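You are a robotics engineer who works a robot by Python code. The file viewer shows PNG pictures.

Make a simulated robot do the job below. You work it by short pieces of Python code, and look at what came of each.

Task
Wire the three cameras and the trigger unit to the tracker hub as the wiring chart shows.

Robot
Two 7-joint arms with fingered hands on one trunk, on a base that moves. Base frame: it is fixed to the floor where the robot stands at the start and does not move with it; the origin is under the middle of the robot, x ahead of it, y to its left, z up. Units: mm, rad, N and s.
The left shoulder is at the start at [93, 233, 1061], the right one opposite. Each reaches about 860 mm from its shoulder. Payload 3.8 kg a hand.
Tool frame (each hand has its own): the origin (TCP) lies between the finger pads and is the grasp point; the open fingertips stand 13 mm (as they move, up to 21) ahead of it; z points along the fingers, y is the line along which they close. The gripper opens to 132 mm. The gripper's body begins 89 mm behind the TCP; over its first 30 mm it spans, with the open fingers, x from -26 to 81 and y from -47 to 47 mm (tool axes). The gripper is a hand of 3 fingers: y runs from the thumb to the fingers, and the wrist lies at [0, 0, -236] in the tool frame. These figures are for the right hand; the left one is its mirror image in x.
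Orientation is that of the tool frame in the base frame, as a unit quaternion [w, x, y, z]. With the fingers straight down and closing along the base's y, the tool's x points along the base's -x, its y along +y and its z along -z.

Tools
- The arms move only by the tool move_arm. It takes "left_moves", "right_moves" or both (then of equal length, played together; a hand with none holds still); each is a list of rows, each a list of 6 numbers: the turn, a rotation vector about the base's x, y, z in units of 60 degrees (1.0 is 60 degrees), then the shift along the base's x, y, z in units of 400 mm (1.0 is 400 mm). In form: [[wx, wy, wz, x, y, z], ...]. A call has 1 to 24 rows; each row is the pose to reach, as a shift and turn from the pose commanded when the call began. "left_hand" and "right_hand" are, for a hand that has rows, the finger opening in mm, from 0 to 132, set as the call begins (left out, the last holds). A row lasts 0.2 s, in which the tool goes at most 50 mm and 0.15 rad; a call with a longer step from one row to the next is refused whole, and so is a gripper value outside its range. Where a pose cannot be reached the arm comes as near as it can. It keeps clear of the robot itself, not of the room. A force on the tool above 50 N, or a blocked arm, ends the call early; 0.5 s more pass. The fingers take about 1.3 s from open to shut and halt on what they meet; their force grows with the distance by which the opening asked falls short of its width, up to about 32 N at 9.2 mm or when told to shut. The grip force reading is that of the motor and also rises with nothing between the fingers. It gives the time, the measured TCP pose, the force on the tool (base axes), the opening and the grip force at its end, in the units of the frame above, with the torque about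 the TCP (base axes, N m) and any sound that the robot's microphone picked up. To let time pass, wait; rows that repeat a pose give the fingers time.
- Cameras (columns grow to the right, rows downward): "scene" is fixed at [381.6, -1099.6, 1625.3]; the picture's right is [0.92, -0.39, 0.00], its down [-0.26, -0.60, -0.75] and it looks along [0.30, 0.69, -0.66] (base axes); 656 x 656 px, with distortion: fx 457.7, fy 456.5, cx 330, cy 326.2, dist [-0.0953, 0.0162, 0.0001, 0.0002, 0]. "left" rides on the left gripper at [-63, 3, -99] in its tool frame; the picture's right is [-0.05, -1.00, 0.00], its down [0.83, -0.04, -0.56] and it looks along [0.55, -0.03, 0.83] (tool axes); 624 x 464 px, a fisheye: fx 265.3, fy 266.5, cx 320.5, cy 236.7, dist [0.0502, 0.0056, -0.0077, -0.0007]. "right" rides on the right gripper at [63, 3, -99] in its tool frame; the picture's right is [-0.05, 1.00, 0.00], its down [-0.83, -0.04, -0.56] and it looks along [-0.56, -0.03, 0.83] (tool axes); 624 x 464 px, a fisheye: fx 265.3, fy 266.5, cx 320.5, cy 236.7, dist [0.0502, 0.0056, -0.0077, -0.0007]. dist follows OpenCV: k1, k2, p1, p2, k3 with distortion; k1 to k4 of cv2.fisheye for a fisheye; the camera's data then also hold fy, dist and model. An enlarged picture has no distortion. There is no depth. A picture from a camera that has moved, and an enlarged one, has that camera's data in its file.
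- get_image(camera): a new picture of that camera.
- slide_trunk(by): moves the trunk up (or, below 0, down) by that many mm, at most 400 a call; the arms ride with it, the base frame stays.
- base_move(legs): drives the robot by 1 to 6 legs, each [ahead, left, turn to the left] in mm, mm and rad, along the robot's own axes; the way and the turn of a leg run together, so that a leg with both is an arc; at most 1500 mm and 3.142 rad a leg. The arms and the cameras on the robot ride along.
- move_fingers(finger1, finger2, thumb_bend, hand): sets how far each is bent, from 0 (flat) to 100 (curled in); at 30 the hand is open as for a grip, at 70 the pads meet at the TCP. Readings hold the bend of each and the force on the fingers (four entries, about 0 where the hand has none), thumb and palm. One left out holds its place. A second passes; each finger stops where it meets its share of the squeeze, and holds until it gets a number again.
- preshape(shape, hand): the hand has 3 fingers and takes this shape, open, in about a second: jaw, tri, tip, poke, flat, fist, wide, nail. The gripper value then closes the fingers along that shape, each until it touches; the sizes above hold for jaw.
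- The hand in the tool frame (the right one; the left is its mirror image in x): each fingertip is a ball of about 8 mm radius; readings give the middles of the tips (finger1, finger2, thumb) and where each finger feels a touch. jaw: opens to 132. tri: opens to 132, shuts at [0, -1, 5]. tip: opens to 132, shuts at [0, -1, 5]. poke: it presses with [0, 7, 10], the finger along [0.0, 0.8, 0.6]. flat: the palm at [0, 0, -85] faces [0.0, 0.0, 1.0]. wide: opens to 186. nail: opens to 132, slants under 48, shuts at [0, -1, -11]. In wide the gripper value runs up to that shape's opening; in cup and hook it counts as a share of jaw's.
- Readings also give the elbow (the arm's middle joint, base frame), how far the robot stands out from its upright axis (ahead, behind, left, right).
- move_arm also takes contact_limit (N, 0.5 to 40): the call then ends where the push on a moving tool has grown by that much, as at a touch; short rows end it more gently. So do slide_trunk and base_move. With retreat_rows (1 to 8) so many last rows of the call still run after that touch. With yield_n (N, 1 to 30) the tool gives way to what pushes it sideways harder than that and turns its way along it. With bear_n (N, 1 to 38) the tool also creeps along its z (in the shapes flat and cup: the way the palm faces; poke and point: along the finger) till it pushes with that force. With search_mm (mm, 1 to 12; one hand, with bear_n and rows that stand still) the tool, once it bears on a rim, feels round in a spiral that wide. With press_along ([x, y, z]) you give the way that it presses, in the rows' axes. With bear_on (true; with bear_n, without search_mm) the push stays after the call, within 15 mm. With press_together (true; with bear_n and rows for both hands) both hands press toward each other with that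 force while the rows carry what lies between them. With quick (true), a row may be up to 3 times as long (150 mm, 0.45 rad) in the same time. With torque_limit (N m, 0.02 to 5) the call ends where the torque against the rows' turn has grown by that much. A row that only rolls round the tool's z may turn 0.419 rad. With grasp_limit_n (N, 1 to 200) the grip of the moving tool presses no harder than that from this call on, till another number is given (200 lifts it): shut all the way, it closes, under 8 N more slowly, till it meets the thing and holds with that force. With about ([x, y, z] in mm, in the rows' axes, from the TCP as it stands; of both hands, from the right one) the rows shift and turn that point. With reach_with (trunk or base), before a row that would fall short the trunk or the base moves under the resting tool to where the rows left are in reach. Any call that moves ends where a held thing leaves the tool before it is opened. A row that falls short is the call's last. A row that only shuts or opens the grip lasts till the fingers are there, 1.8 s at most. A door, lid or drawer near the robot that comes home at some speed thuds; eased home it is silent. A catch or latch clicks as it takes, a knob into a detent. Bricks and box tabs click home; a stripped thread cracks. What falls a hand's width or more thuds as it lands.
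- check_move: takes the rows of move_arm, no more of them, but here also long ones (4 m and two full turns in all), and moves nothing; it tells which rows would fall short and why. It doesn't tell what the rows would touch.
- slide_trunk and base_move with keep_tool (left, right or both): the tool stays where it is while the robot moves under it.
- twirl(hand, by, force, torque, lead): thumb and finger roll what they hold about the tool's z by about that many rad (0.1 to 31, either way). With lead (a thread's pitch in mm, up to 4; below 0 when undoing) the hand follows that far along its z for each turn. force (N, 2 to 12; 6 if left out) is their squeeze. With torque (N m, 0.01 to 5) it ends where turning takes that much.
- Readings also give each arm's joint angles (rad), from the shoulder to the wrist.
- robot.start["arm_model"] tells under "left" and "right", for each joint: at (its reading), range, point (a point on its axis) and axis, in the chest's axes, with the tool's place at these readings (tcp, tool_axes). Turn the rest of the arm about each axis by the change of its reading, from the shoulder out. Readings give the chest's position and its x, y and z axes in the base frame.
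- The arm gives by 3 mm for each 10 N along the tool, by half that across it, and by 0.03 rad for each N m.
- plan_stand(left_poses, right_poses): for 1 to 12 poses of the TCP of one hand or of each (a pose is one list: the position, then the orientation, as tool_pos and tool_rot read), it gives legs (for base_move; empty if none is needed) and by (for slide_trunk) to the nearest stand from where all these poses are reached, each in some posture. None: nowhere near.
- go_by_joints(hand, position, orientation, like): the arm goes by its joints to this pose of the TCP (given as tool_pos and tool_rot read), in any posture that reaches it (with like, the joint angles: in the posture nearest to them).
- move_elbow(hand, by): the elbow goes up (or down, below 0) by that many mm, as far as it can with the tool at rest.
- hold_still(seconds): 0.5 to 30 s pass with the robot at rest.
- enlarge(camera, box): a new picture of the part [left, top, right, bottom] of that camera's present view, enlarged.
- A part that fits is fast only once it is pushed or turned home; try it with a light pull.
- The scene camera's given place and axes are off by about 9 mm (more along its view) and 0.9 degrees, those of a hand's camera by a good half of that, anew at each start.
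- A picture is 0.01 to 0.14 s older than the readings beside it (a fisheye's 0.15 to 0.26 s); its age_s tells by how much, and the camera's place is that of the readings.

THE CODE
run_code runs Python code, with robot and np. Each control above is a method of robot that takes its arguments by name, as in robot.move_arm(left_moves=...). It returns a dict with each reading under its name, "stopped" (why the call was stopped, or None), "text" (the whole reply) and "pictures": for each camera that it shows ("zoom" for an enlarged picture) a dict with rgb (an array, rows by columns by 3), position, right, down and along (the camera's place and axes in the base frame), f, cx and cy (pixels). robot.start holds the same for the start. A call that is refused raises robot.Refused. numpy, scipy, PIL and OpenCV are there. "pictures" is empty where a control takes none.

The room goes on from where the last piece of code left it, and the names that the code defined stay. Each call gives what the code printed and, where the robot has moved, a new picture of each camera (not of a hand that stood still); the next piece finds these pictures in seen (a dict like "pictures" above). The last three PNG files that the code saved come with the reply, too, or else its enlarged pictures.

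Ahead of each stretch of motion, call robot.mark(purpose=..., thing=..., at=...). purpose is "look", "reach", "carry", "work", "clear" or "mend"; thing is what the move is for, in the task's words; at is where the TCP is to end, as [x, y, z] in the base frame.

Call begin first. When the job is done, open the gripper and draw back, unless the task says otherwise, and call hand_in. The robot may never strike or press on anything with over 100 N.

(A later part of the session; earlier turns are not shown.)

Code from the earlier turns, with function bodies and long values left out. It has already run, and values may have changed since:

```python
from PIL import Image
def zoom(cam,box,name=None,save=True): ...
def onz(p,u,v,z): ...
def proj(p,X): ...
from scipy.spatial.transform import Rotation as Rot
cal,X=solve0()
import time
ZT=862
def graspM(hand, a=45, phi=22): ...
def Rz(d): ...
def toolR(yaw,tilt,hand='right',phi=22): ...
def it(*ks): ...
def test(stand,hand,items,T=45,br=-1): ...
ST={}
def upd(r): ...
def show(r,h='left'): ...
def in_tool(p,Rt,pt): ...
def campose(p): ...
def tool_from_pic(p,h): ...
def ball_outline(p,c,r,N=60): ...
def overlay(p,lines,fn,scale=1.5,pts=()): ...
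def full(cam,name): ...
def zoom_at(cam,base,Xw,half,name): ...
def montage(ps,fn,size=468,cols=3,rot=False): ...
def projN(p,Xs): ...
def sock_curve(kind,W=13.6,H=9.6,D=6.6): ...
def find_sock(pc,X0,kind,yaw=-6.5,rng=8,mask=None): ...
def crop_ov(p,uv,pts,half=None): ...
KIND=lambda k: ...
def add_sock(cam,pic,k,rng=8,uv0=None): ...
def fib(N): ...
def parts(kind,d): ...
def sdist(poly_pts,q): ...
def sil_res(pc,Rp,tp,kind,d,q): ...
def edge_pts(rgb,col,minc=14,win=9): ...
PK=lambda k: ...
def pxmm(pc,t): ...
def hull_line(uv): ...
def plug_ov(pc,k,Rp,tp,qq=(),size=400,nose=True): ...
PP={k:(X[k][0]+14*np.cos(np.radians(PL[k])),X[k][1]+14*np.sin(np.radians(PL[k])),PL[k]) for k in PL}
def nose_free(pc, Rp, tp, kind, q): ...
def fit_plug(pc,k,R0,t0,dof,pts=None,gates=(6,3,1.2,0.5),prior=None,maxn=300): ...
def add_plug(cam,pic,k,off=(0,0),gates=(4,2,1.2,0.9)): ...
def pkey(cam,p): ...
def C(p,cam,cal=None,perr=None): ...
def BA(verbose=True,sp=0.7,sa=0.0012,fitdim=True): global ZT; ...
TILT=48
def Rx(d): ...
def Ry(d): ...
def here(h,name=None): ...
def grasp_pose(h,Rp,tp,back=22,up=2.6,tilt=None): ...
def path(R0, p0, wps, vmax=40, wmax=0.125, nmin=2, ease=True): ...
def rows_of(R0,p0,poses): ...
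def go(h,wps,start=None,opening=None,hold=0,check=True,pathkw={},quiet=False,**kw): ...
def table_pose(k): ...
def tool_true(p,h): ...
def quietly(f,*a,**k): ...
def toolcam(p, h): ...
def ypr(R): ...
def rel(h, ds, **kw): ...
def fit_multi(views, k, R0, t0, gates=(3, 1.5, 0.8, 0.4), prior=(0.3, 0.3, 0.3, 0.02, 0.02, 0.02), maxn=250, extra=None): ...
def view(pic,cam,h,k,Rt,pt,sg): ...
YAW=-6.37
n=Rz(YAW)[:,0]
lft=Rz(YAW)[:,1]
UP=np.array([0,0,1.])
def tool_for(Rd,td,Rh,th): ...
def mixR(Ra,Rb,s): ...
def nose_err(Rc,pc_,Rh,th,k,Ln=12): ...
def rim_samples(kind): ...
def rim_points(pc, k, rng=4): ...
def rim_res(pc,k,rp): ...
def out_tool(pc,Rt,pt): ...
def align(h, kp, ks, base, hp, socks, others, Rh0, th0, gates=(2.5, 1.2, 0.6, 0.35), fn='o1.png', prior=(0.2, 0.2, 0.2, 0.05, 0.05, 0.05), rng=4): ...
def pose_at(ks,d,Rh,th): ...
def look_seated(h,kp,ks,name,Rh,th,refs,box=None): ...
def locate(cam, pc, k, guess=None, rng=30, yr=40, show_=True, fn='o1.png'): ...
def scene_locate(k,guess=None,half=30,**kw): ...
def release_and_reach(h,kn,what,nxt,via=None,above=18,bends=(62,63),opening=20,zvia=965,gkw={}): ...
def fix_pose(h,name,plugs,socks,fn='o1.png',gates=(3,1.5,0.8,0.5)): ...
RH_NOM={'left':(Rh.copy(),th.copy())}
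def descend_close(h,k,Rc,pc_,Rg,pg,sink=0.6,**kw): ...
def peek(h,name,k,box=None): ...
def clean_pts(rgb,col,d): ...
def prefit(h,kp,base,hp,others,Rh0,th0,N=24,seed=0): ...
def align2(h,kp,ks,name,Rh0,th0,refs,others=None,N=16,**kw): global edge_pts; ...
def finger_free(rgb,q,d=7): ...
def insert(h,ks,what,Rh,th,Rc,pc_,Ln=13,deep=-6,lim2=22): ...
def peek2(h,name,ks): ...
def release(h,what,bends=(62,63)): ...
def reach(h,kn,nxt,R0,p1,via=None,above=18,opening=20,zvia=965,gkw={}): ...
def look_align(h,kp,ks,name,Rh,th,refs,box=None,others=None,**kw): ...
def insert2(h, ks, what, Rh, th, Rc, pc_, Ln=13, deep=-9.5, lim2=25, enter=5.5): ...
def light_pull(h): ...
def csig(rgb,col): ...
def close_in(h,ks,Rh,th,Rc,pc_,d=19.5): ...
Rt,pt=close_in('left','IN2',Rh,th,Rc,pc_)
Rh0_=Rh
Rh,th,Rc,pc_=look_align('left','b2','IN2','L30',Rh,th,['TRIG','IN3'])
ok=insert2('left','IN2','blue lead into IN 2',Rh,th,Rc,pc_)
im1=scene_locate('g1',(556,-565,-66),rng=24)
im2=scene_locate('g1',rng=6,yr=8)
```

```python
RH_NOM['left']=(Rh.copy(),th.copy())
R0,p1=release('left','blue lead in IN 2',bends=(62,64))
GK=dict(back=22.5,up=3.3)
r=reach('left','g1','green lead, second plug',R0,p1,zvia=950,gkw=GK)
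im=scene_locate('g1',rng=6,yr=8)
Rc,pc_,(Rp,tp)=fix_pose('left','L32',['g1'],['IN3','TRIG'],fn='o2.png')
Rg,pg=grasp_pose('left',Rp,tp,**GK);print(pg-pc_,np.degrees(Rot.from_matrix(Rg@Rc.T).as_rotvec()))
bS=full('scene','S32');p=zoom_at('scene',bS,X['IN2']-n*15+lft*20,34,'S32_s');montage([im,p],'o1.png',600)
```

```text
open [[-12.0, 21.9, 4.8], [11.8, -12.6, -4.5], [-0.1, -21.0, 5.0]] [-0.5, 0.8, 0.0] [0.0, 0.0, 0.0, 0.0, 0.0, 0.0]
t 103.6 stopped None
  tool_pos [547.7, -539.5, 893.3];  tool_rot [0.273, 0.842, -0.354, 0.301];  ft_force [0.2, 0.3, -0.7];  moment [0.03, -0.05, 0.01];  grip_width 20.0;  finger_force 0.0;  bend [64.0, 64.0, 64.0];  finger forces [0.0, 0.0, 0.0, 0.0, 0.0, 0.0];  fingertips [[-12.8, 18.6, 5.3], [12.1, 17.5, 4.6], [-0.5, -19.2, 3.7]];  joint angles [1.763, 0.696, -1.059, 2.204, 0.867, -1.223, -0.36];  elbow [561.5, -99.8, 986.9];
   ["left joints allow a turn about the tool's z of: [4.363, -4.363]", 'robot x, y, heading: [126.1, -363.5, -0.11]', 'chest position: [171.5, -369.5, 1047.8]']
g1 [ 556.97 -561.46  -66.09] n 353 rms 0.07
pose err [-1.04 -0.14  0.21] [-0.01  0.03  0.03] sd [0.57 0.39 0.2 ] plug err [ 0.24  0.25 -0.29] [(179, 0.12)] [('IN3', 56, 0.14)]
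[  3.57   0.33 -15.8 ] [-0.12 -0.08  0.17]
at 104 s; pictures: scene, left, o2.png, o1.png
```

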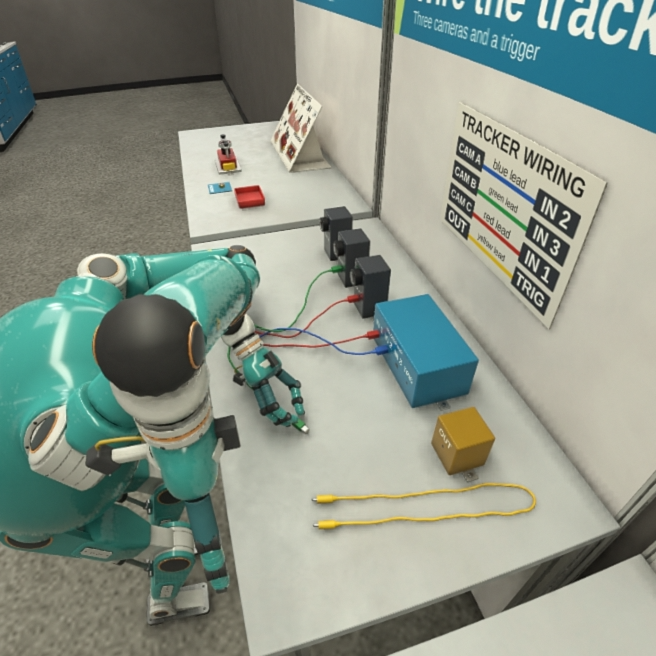

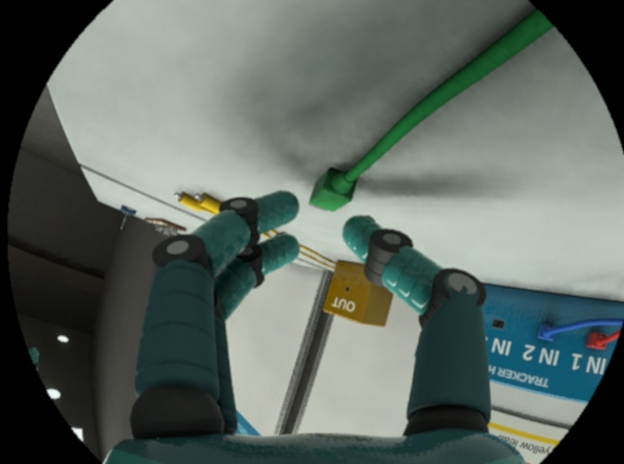

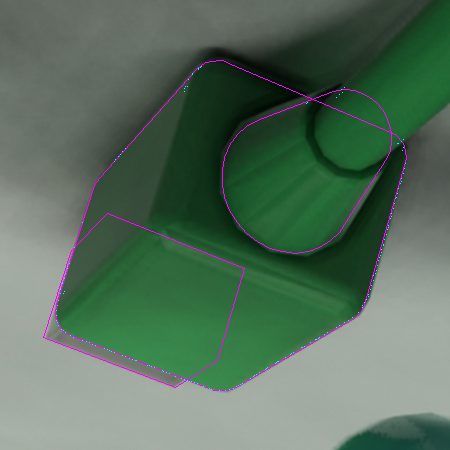

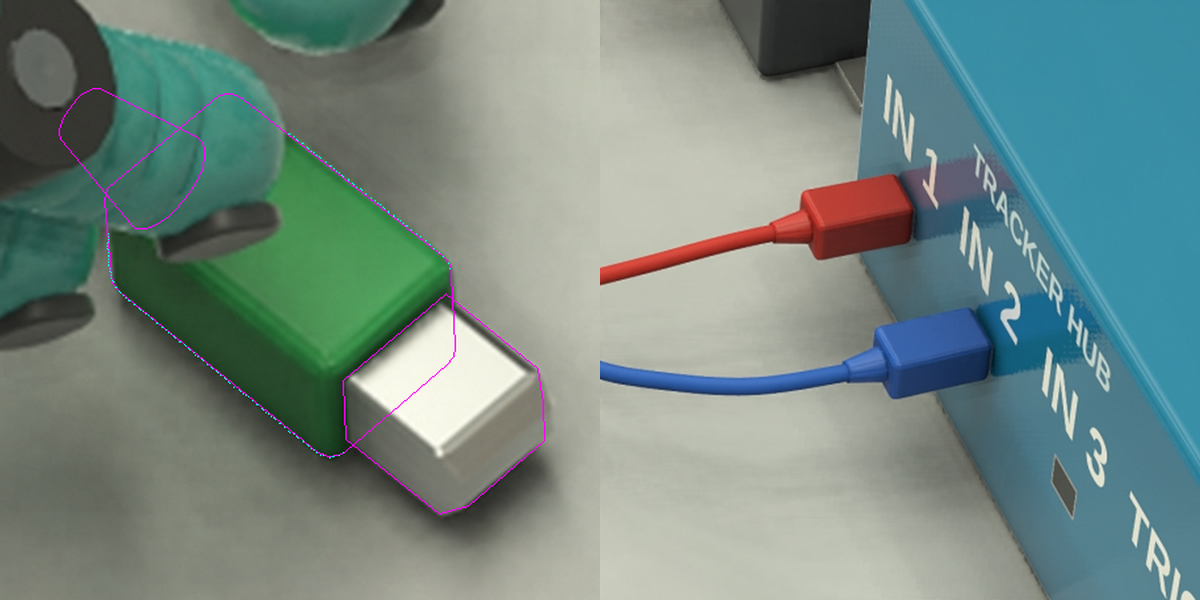

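```python
def descend_close(h,k,Rc,pc_,Rg,pg,sink=0.6,**kw):
    dz=pc_[2]-pg[2];poses=[(Rg,pg+[0,0,dz-3.5])]+[(Rg,pg+[0,0,(dz-3.5)*s]) for s in(0.6,0.25,0)]
    r=upd(robot.move_arm(**{h+'_moves':rows_of(Rc,pc_,poses)},contact_limit=4));print('down',r['stopped'],r[h+'_ft_force'],r[h+'_finger forces'])
    if r['stopped'] and 'row %d'%len(poses) not in r['stopped']: show(r,h);return None
    r=rel(h,[[0,0,-sink*0.7],[0,0,-sink],[0,0,-sink],[0,0,-sink]],**{h+'_hand':0},**kw);show(r,h);return r
r=descend_close('left','g1',Rc,pc_,Rg,pg)
R1_,p1_=peek('left','L33','g1')
```

```text
down None [0.8, -0.4, 1.4] [0.0, 0.0, 0.0, 0.0, 1.2, 0.0]
t 106.5 stopped None
  tool_pos [552.1, -539.2, 878.0];  tool_rot [0.272, 0.844, -0.35, 0.302];  ft_force [-0.9, 0.3, 1.1];  moment [0.0, -0.05, 0.02];  grip_width 7.9;  finger_force 14.1;  bend [66.0, 76.0, 68.0];  finger forces [16.7, 0.0, 0.0, 0.1, 21.6, 0.1];  fingertips [[-11.9, 14.9, 5.5], [11.9, -3.6, 0.1], [-0.3, -9.3, 0.6]];  joint angles [1.733, 0.693, -1.08, 2.194, 0.826, -1.206, -0.361];  elbow [555.0, -98.7, 977.7];
   ["left joints allow a turn about the tool's z of: [4.538, -4.189]", 'robot x, y, heading: [126.1, -363.5, -0.11]', 'chest position: [171.5, -369.5, 1047.8]']
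at 107 s; pictures: scene, left, o1.png
```

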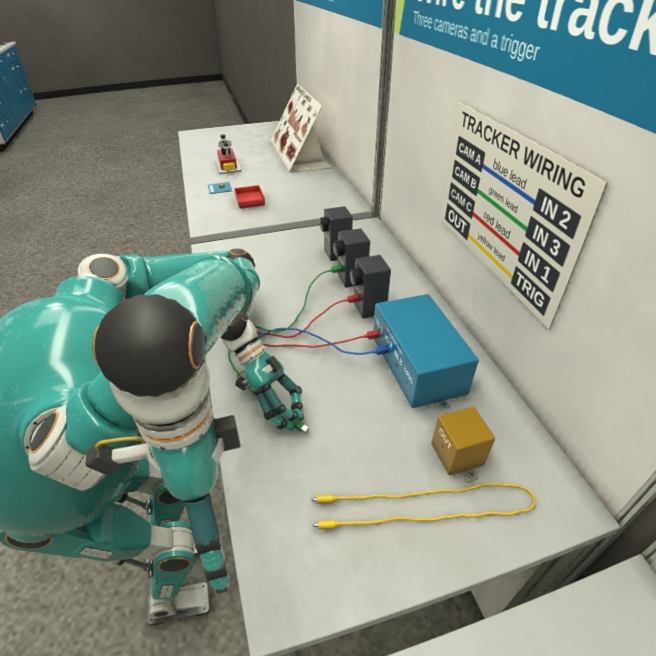

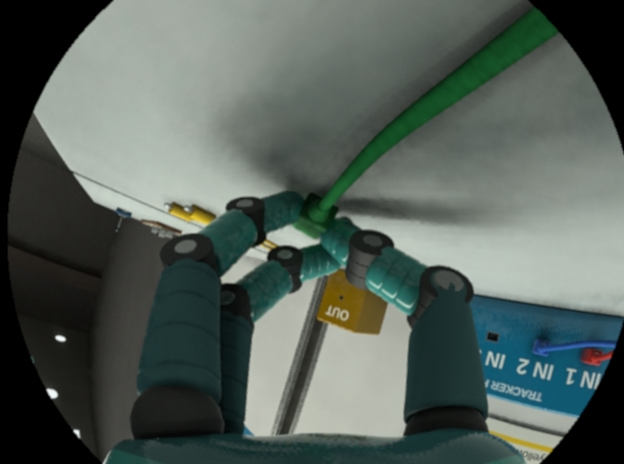

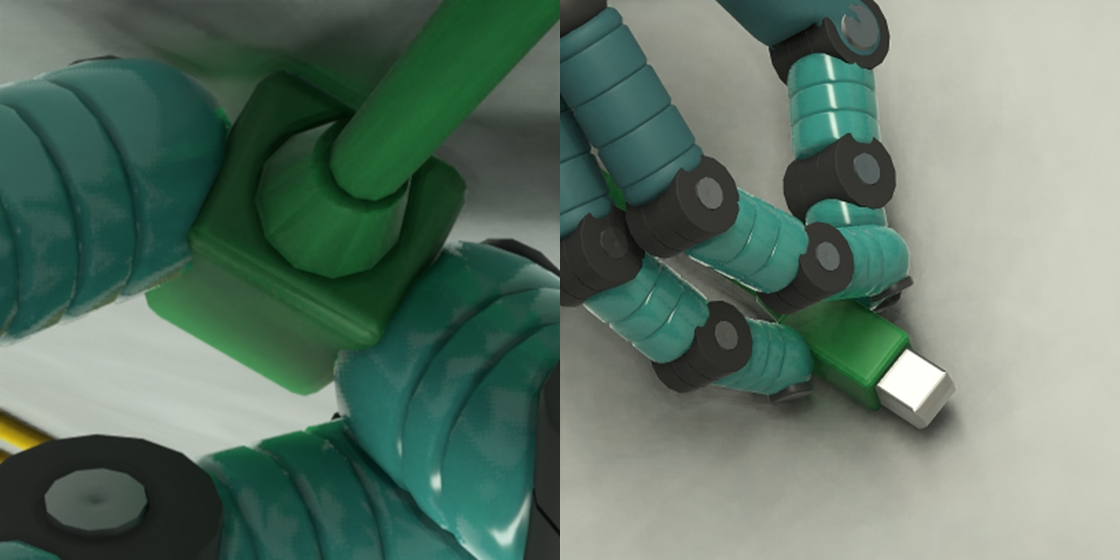

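```python
Rh,th=RH_NOM['left'];Rh=Rh@Rz(2)@Ry(1);th=th+Rh[:,1]*0.8
Rt,pt=pose_at('IN3',29,Rh,th);pt=pt+[0,0,1.5];print(pt)
robot.mark(purpose='carry',thing='green lead, plug for IN 3',at=[float(v) for v in pt])
wps=[(R1_,p1_+[0,0,18]),(mixR(R1_,Rt,0.25),p1_+[35,6,46]),(mixR(R1_,Rt,0.92),pt-n*45+[0,-10,8]),(Rt,pt)]
r=go('left',wps,start=(R1_,p1_),hold=2,pathkw=dict(vmax=28,wmax=0.12))
Rh,th,Rc,pc_=look_align('left','g1','IN3','L34',Rh,th,['OUT']);print([Rh.T@(np.array(c)-th) for c in ST['left_fingertips']])
```

```text
[ 748.53 -501.53  918.19]
t 109.7 stopped None
  tool_pos [747.5, -503.4, 916.9];  tool_rot [0.124, 0.906, 0.141, 0.38];  ft_force [0.6, 0.1, 0.0];  moment [-0.02, -0.03, 0.01];  grip_width 5.2;  finger_force 14.5;  bend [66.0, 75.0, 68.0];  finger forces [10.5, 0.1, 0.0, 0.0, 12.0, 0.0];  fingertips [[-12.4, 14.0, 6.3], [12.7, -2.7, 0.9], [0.2, -11.2, 2.6]];  joint angles [1.915, 0.473, -1.051, 1.607, 0.625, -1.648, 0.225];  elbow [559.2, -183.8, 1013.9];
   ["left joints allow a turn about the tool's z of: [3.665, -3.84]", 'robot x, y, heading: [126.1, -363.5, -0.11]', 'chest position: [170.7, -369.7, 1046.3]']
starts [(np.float64(79.3), [2.8, 0.5, 1.1]), (np.float64(79.0), [2.8, 0.5, 1.0]), (np.float64(79.0), [2.8, 0.5, 1.1]), (np.float64(79.0), [2.8, 0.5, 0.9])]
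nose-socket [-18.41  -2.51   0.7 ] sd [0.29 0.39 0.13] ypr err [2.54 0.57 1.33] | moved in hand [-0.58 -0.04  0.12] [0.16 0.27 0.15] | pose err [ 0.13 -0.28 -0.41]
  rms [(221, 0.07), (201, 0.06)] [('IN3', 28, 0.06), ('OUT', 48, 0.33)] [-0.05 -0.02 -0.04]
[array([-21.63, -14.35,   2.77]), array([-13.17,  11.57,  16.73]), array([-21.8 ,  14.02,   4.46])]
at 110 s; pictures: scene, left, o1.png
```

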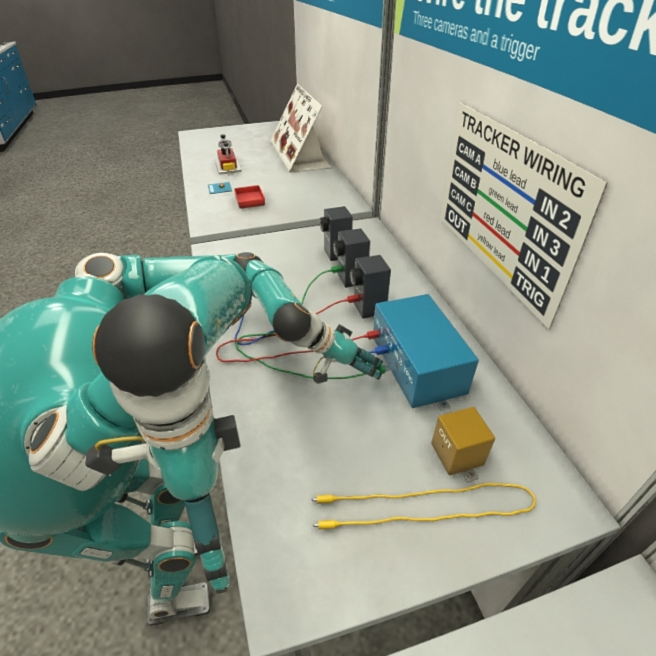

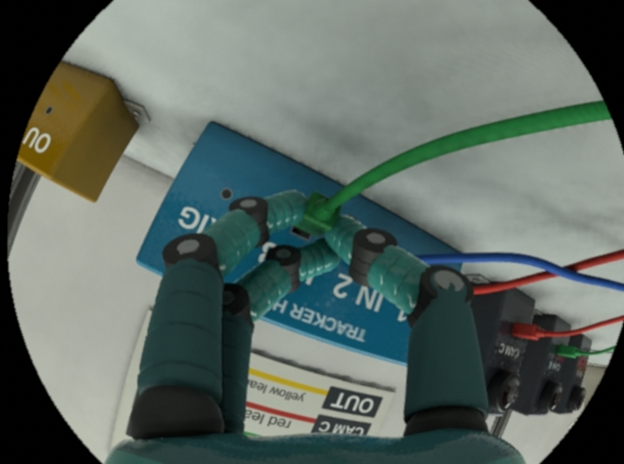

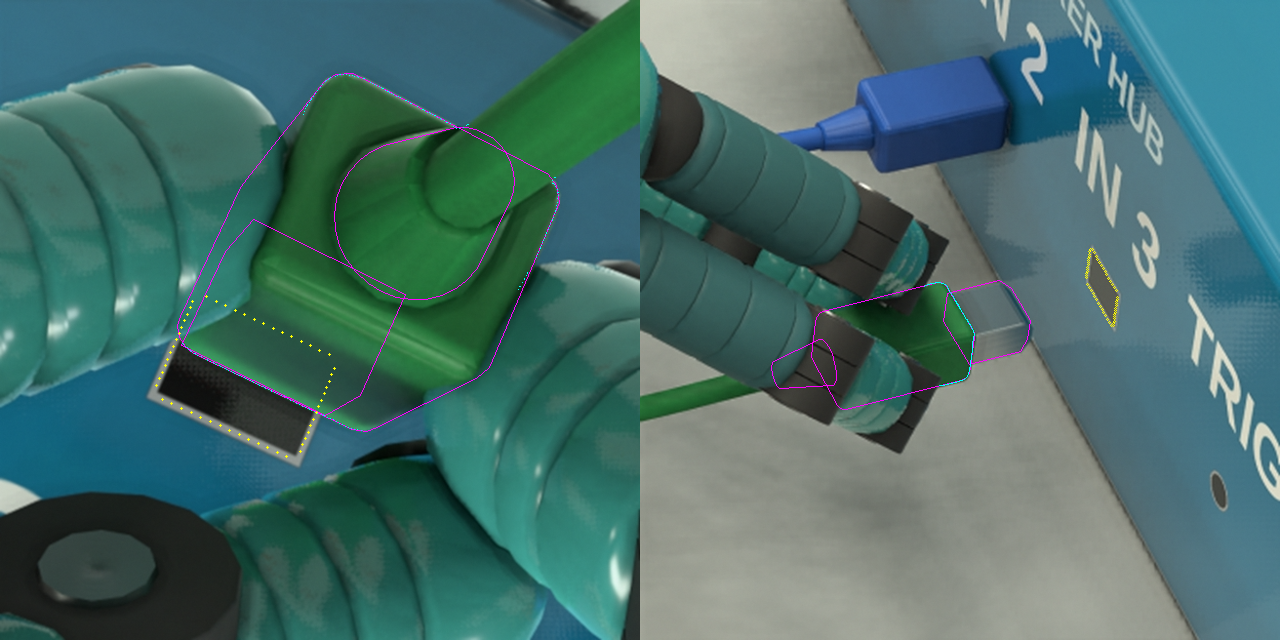

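```python
Rt,pt=close_in('left','IN3',Rh,th,Rc,pc_)
Rh0_=Rh
Rh,th,Rc,pc_=look_align('left','g1','IN3','L35',Rh,th,['OUT','TRIG']);print(ypr(Rh0_.T@Rh),Rz(YAW).T@(pc_-pt))
```

```text
None [0.1, -0.9, 0.2] [10.7, 0.0, 0.0, 0.0, 12.2, 0.0]
starts [(np.float64(69.6), [-0.7, -0.1, -0.1]), (np.float64(69.4), [-0.5, -0.2, -0.1]), (np.float64(69.3), [-0.5, -0.2, -0.2]), (np.float64(69.1), [-0.7, -0.1, 0.0])]
nose-socket [-6.2   2.16  1.01] sd [0.3  0.5  0.13] ypr err [-0.09  0.02 -0.02] | moved in hand [-0.27  0.04  0.06] [-0.05  0.11  0.19] | pose err [ 0.39 -1.14 -0.55]
  rms [(215, 0.07), (160, 0.06)] [('IN3', 15, 0.94), ('OUT', 48, 0.18), ('TRIG', 48, 0.12)] [-0.04 -0.04 -0.05]
[-0.53  0.02 -0.12] [0.19 2.18 1.07]
at 111 s; pictures: scene, left, o1.png
```

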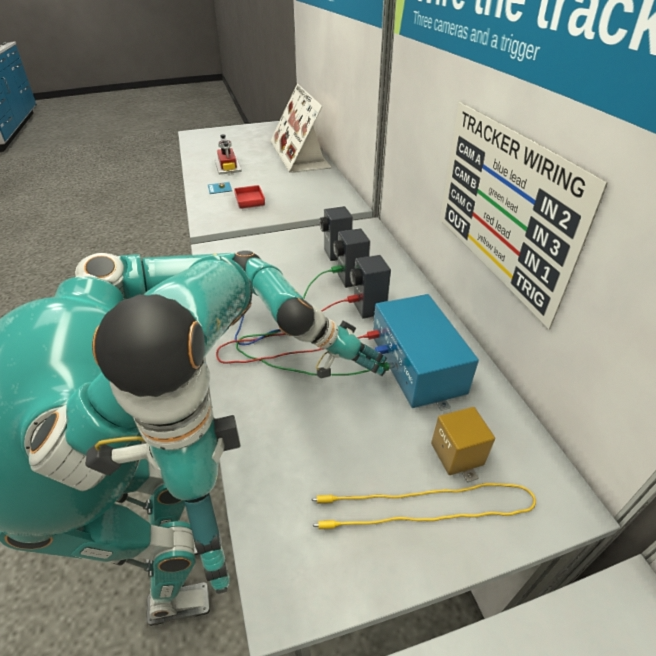

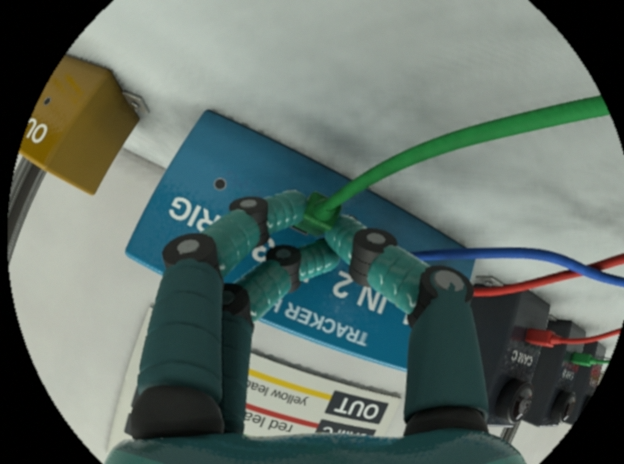

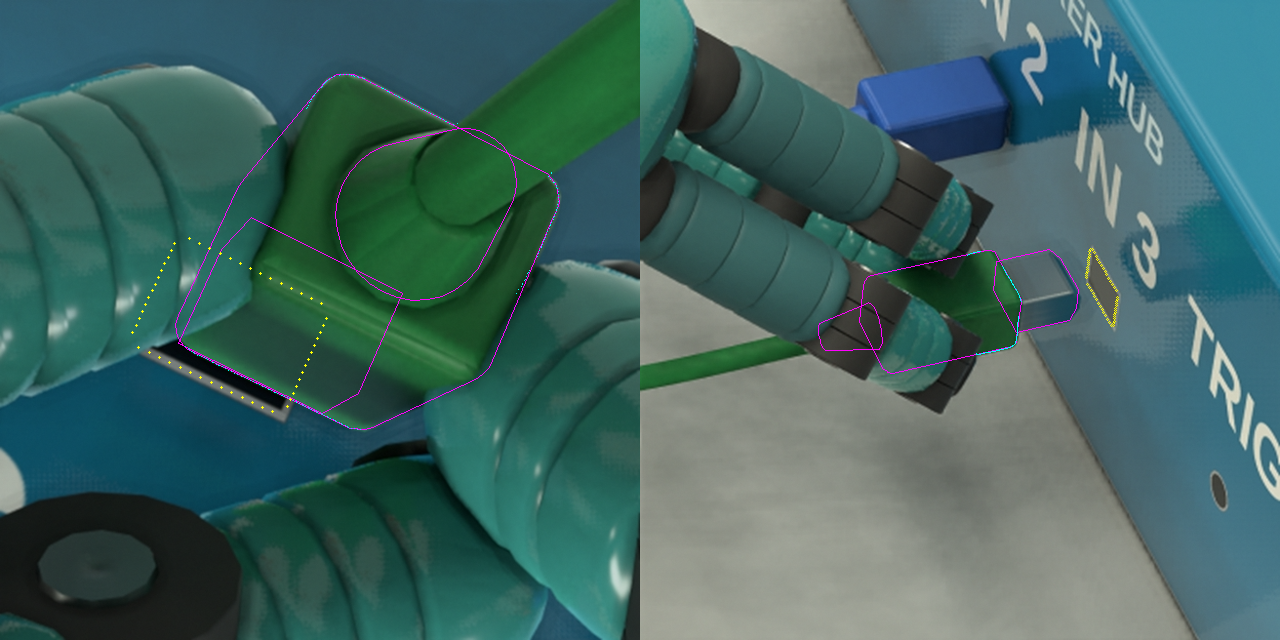

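```python
def insert2(h,ks,what,Rh,th,Rc,pc_,Ln=13,deep=-9.5,lim2=25,enter=5.5,gain=0.75):
    # shift only until the nose is in, then square the hand while pressing home
    e=nose_err(Rc,pc_,Rh,th,ks,Ln);full_=-e[1]*lft-e[2]*UP;side=gain*full_;d=enter-e[0]
    robot.mark(purpose='work',thing=what,at=[float(v) for v in pose_at(ks,0,Rh,th)[1]])
    N=max(3,int(np.ceil(d/2.5)));ds=[side+n*d*s for s in np.linspace(0,1,N+1)[1:]]
    r=rel(h,ds,contact_limit=7);print('enter',r['stopped'],r[h+'_ft_force'])
    if r['stopped'] or -np.dot(r[h+'_ft_force'],n)>5.5: show(r,h);return False
    p0=pc_+full_+n*d;Ra,pb=pose_at(ks,Ln-enter-2,Rh,th);_,pd=pose_at(ks,deep,Rh,th)
    N=int(np.ceil(np.linalg.norm(pd-pb)/2.4));poses=[(Ra,pb+(pd-pb)*s) for s in np.linspace(0,1,N+1)]
    r=upd(robot.move_arm(**{h+'_moves':rows_of(Rc,p0,poses)},contact_limit=lim2));show(r,h)
    return 'snap' in r['text']
ok=insert2('left','IN3','green lead into IN 3',Rh,th,Rc,pc_);print(ok)
if ok: r=light_pull('left')
peek2('left','L36','IN3')
```

```text
enter None [-3.0, 1.2, 0.3]
t 114.8 stopped None
  tool_pos [781.9, -503.1, 915.0];  tool_rot [0.141, 0.907, 0.124, 0.377];  ft_force [-13.8, 3.9, 1.0];  moment [0.05, 0.08, -0.03];  grip_width 5.2;  finger_force 32.0;  bend [67.0, 77.0, 68.0];  finger forces [23.4, 0.0, 0.0, 0.0, 31.5, 0.0];  fingertips [[-12.2, 11.8, 4.6], [12.0, -6.0, -0.8], [-0.1, -10.0, 2.8]];  joint angles [1.902, 0.49, -1.035, 1.508, 0.632, -1.517, 0.129];  elbow [562.0, -177.2, 1009.2];
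   ["left joints allow a turn about the tool's z of: [3.665, -3.84]", 'robot x, y, heading: [126.0, -363.5, -0.11]', 'chest position: [169.5, -368.7, 1046.6]', 'heard: snap']
True
pull 9.1 mm: 2.3 N [2.0, -2.7, 1.0] None []
at 116 s; pictures: scene, left, o1.png
```

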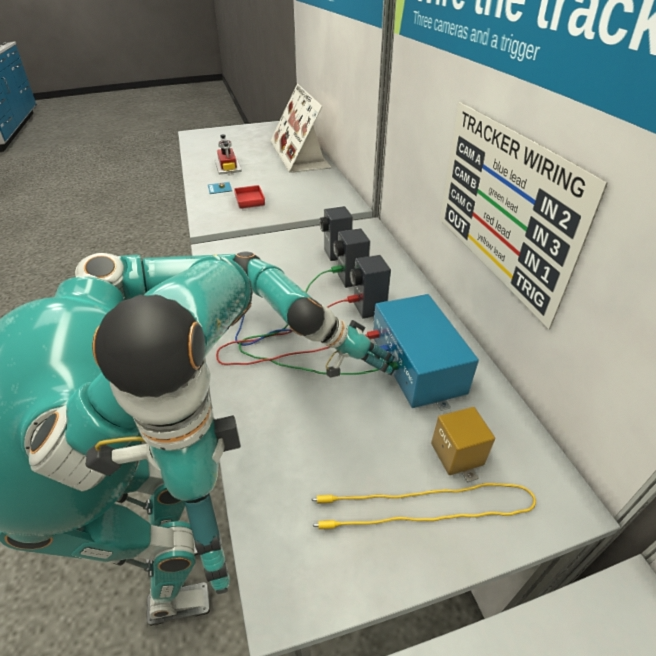

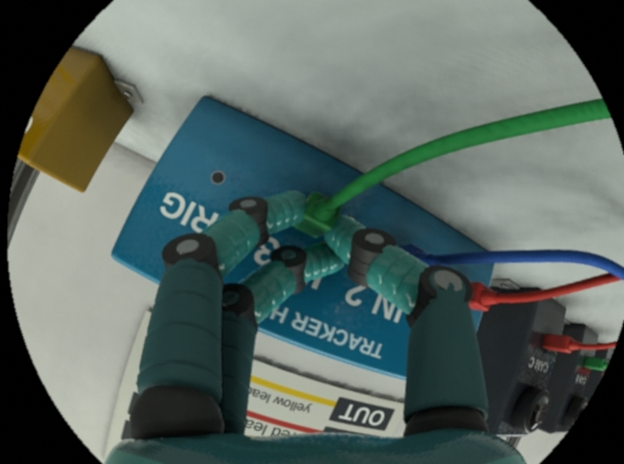

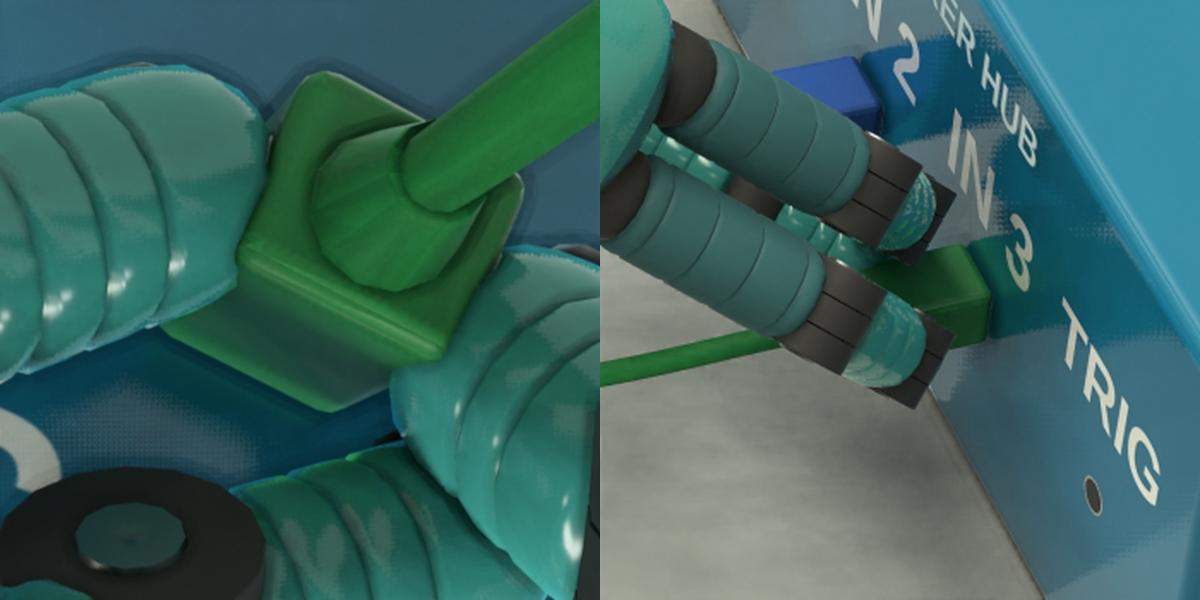

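```python
bR=full('right','R37');Image.fromarray(bR['rgb']).resize((1248,928),Image.BICUBIC).save('o1.png')
print(proj(C(bR,'right'),[570,100,868]),proj(C(bR,'right'),[530,0,868]))
```

```text
[650.99 193.01] [641.12 181.6 ]
at 116 s; pictures: o1.png
```

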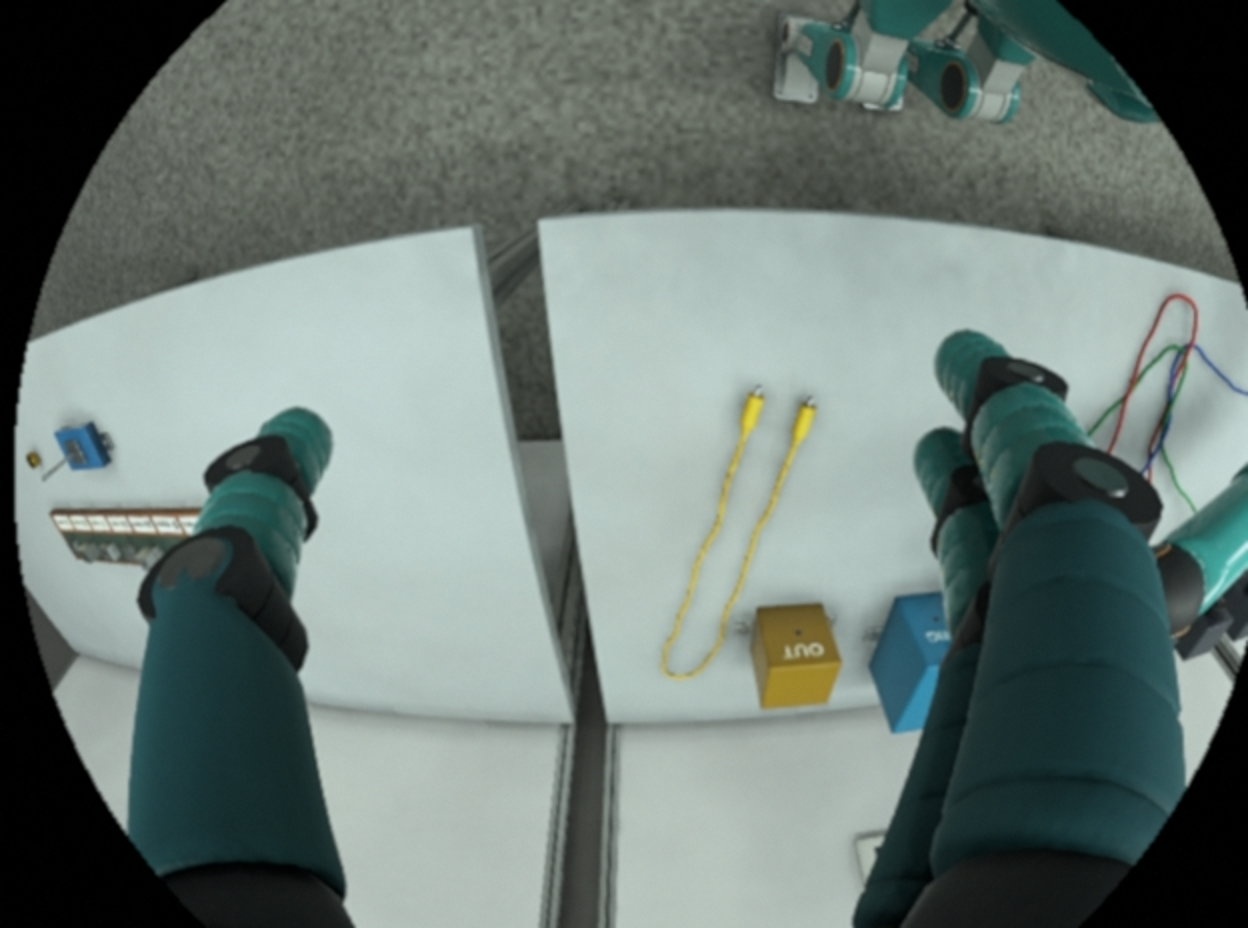

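```python
RH_NOM['left']=(Rh.copy(),th.copy())
R0,p1=release('left','green lead in IN 3',bends=(62,64))
Rv=toolR(62,TILT,'left');pv=np.array([612,20,965.])
robot.mark(purpose='reach',thing='blue lead, second plug',at=[585,90,879])
r=go('left',[(mixR(R0,Rv,0.12),np.array([712,-420,985.])),(mixR(R0,Rv,0.55),np.array([670,-180,1000.])),(Rv,pv)],start=(R0,p1),opening=20,hold=2,pathkw=dict(vmax=40,wmax=0.125))
bS=full('scene','S38');p=zoom_at('scene',bS,X['IN2']-n*15,40,'S38_s');Image.fromarray(p['rgb']).save('o2.png')
```

```text
open [[-12.1, 22.2, 4.6], [12.3, -13.3, -5.4], [-0.1, -20.8, 4.0]] [-0.6, 0.2, 0.3] [0.0, 0.0, 0.1, 0.0, 0.0, 0.0]
t 121.6 stopped None
  tool_pos [611.8, 21.7, 965.1];  tool_rot [-0.136, 0.678, 0.613, 0.382];  ft_force [0.0, -0.6, -0.1];  moment [0.02, 0.0, -0.01];  grip_width 20.1;  finger_force 0.0;  bend [64.0, 64.0, 64.0];  finger forces [0.0, 0.0, 0.0, 0.1, 0.0, 0.1];  fingertips [[-11.7, 18.3, 5.1], [12.4, 17.9, 4.8], [-0.8, -19.1, 3.5]];  joint angles [2.258, 1.742, -1.567, 2.353, 1.18, -1.974, 0.97];  elbow [386.6, 134.3, 1150.9];
   ["left joints allow a turn about the tool's z of: [4.014, -1.92]", 'robot x, y, heading: [126.1, -363.5, -0.11]', 'chest position: [171.3, -369.1, 1045.5]']
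at 122 s; pictures: scene, left, o2.png
```

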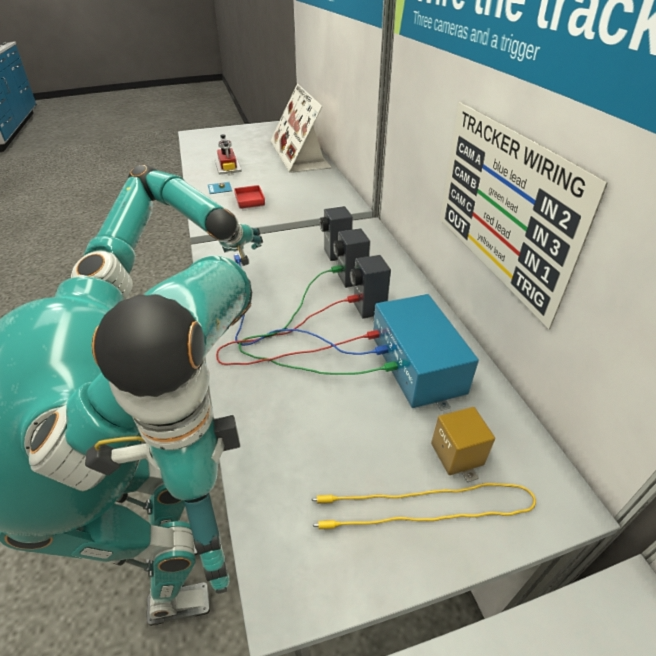

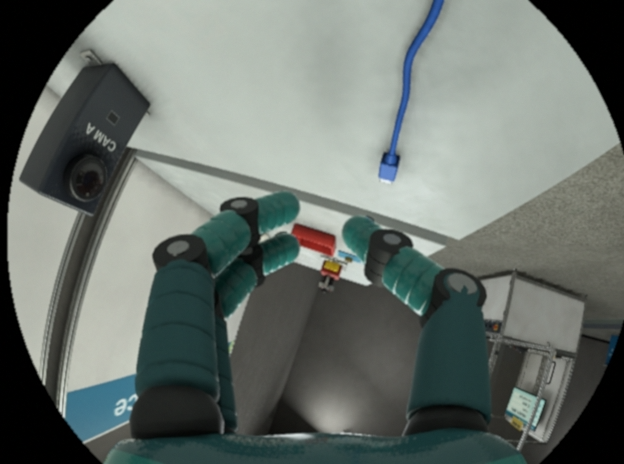

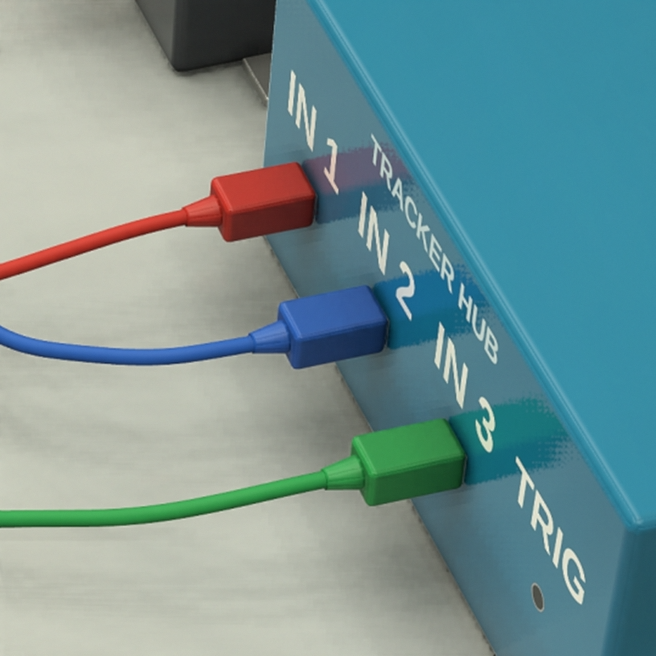

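```python
Rc,pc_,b=here('left','L38');g=onz(C(b,'left'),387,178,ZT+10);print(g)
p=zoom('left',[348,125,428,205],'L38_b')
PP['b1'],im1=locate('left',C(p,'left'),'b1',(g[0],g[1],88),rng=20,yr=30)
gl=PP['b1'];im2=scene_locate('b1',rng=6,yr=8);print(gl,PP['b1']);montage([im1,im2],'o1.png',450)
PP['b1']=gl
Rg,pg=grasp_pose('left',*table_pose('b1'),**GK)
poses=path(Rc,pc_,[(Rg,pg+[0,0,18]),(Rg,pg)],vmax=30,wmax=0.1);print(robot.check_move(left_moves=rows_of(Rc,pc_,poses))['text'])
```

```text
[594.81 136.1  871.74]
b1 [594.98 134.57  87.95] n 718 rms 0.1
b1 [594.5  131.27  87.79] n 150 rms 0.27
(np.float64(594.9785619032389), np.float64(134.56800834675343), np.float64(87.94899684096072)) (np.float64(594.4957903450168), np.float64(131.26630286171388), np.float64(87.79063443157732))
every row is in reach
left fingertips at the last pose, as now bent (base frame): [[616.0, 110.0, 868.0], [608.0, 126.0, 885.0], [577.0, 109.0, 868.0]]
at 122 s; pictures: scene, o1.png
```

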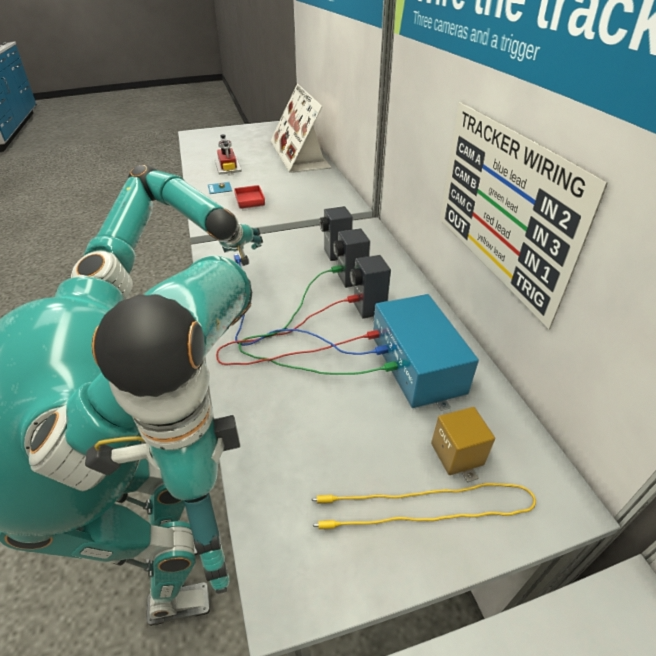

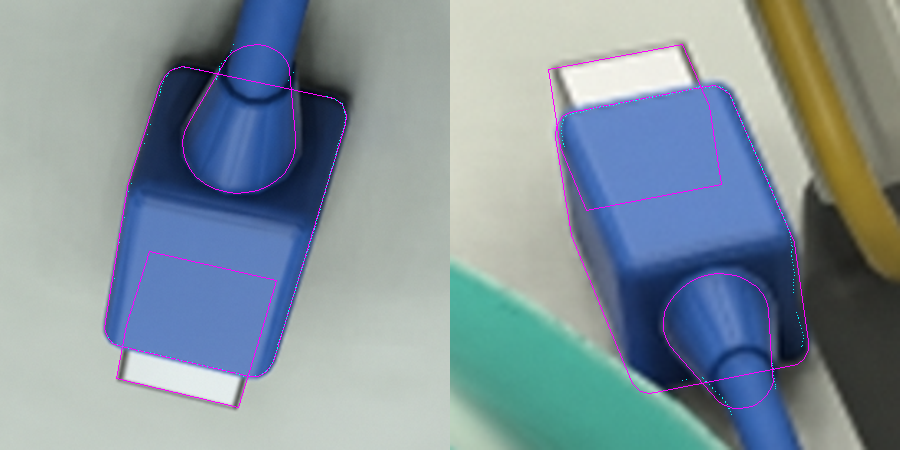

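```python
PP['b1']=(594.8,133.3,87.9)
Rg,pg=grasp_pose('left',*table_pose('b1'),**GK)
robot.mark(purpose='reach',thing='blue lead, second plug',at=[float(v) for v in pg])
r=go('left',[(mixR(Rc,Rg,0.75),pg+[3,-22,45]),(Rg,pg+[0,0,18])],start=(Rc,pc_),hold=2,pathkw=dict(vmax=30,wmax=0.11))
Rc,pc_,(Rp,tp)=fix_pose('left','L39',['b1'],[],gates=(4,2.5,1.5,0.8,0.5))
Rg,pg=grasp_pose('left',Rp,tp,**GK);print(pg-pc_,np.degrees(Rot.from_matrix(Rg@Rc.T).as_rotvec()))
```

```text
t 123.5 stopped None
  tool_pos [596.6, 109.0, 892.1];  tool_rot [-0.233, 0.532, 0.743, 0.334];  ft_force [0.0, -0.2, 0.5];  moment [-0.04, 0.02, 0.01];  grip_width 20.1;  finger_force 0.1;  bend [64.0, 64.0, 64.0];  finger forces [0.0, 0.0, 0.0, 0.1, 0.0, 0.0];  fingertips [[-11.7, 18.3, 5.1], [12.4, 17.9, 4.8], [-0.8, -19.1, 3.5]];  joint angles [2.115, 1.744, -1.738, 2.107, 1.169, -1.934, 1.19];  elbow [392.4, 138.2, 1134.2];
   ["left joints allow a turn about the tool's z of: [4.189, -1.745]", 'robot x, y, heading: [126.1, -363.5, -0.11]', 'chest position: [171.0, -369.0, 1046.3]']
pose err [-0.77 -0.13  0.72] [0. 0. 0.] sd [0.51 0.82 0.33] plug err [ 0.13  0.02 -0.06] [(151, 0.19)] []
[ -1.96   2.69 -15.56] [-0.12 -0.09  0.22]
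at 124 s; pictures: scene, left, o1.png
```

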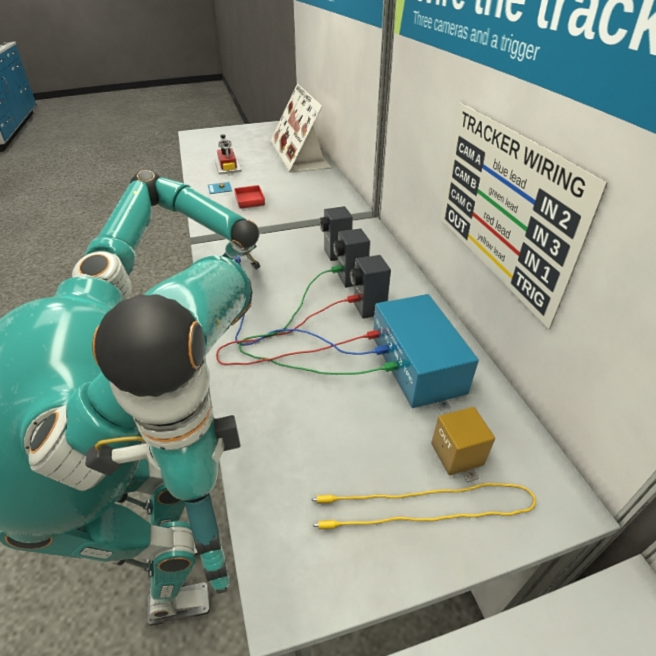

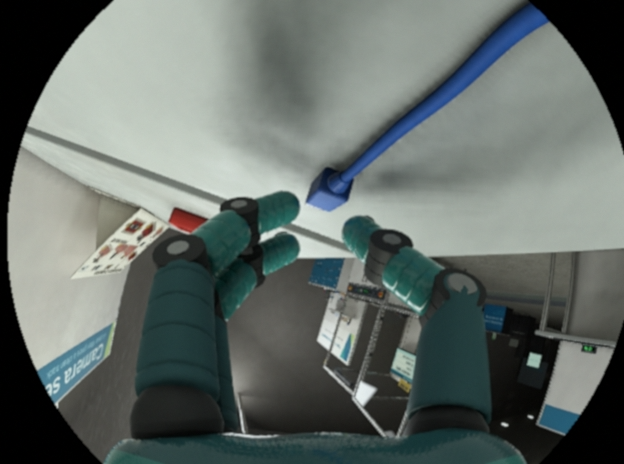

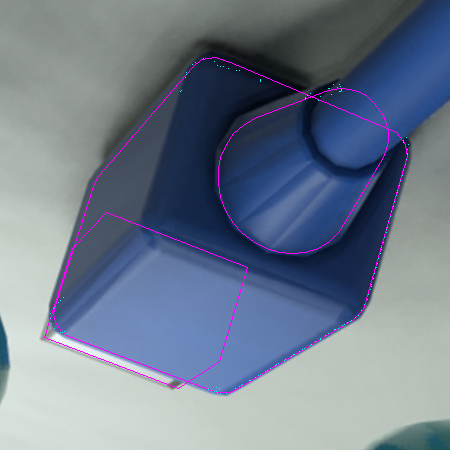

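```python
BMODE=['table']
def csig(rgb,col):
    a=rgb.astype(float);R,G,B=a[...,0],a[...,1],a[...,2]
    return dict(r=R-np.maximum(G,B),g=G-np.maximum(R,B)-5,b=(1.3*(B-1.3*np.maximum(G,R)) if BMODE[0]=='hub' else B-np.maximum(G,R)),y=np.minimum(R,G)-B,t=np.minimum(G,B)-R)[col]
Rc,pc_,(Rp,tp)=fix_pose('left','L39',['b1'],[],gates=(4,2.5,1.5,0.8,0.5))
Rg,pg=grasp_pose('left',Rp,tp,**GK);print(pg-pc_,np.degrees(Rot.from_matrix(Rg@Rc.T).as_rotvec()))
```

```text
pose err [-1.2   1.32  0.05] [-0.    0.    0.01] sd [0.49 0.77 0.26] plug err [ 0.21 -0.23 -0.25] [(168, 0.15)] []
[ -1.52   1.   -14.89] [-0.11 -0.09  0.03]
at 124 s; pictures: o1.png
```

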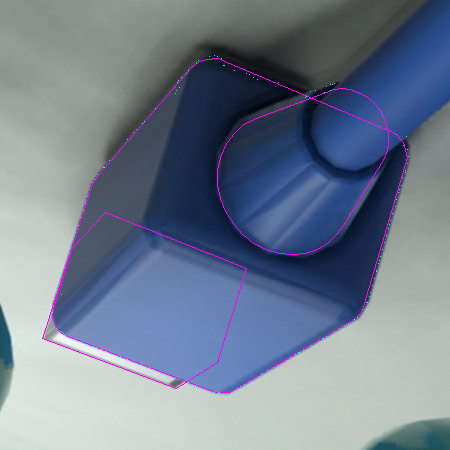

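```python
r=descend_close('left','b1',Rc,pc_,Rg,pg)
R1_,p1_=peek('left','L40','b1')
```

```text
down None [-0.4, -0.3, 0.6] [0.0, 0.0, 0.1, 0.0, 0.0, 0.1]
t 126.3 stopped None
  tool_pos [594.1, 109.8, 877.4];  tool_rot [-0.234, 0.531, 0.743, 0.334];  ft_force [0.6, 0.6, 2.9];  moment [0.02, -0.05, 0.02];  grip_width 6.2;  finger_force 32.2;  bend [66.0, 76.0, 68.0];  finger forces [19.3, 0.0, 0.0, 0.0, 21.0, 0.0];  fingertips [[-11.9, 14.7, 6.0], [11.0, -2.8, 0.5], [0.3, -9.6, 1.1]];  joint angles [2.082, 1.737, -1.749, 2.114, 1.152, -1.906, 1.22];  elbow [392.2, 135.5, 1129.5];
   ["left joints allow a turn about the tool's z of: [4.189, -1.745]", 'robot x, y, heading: [126.1, -363.5, -0.11]', 'chest position: [171.0, -369.2, 1046.3]']
at 126 s; pictures: scene, left, o1.png
```

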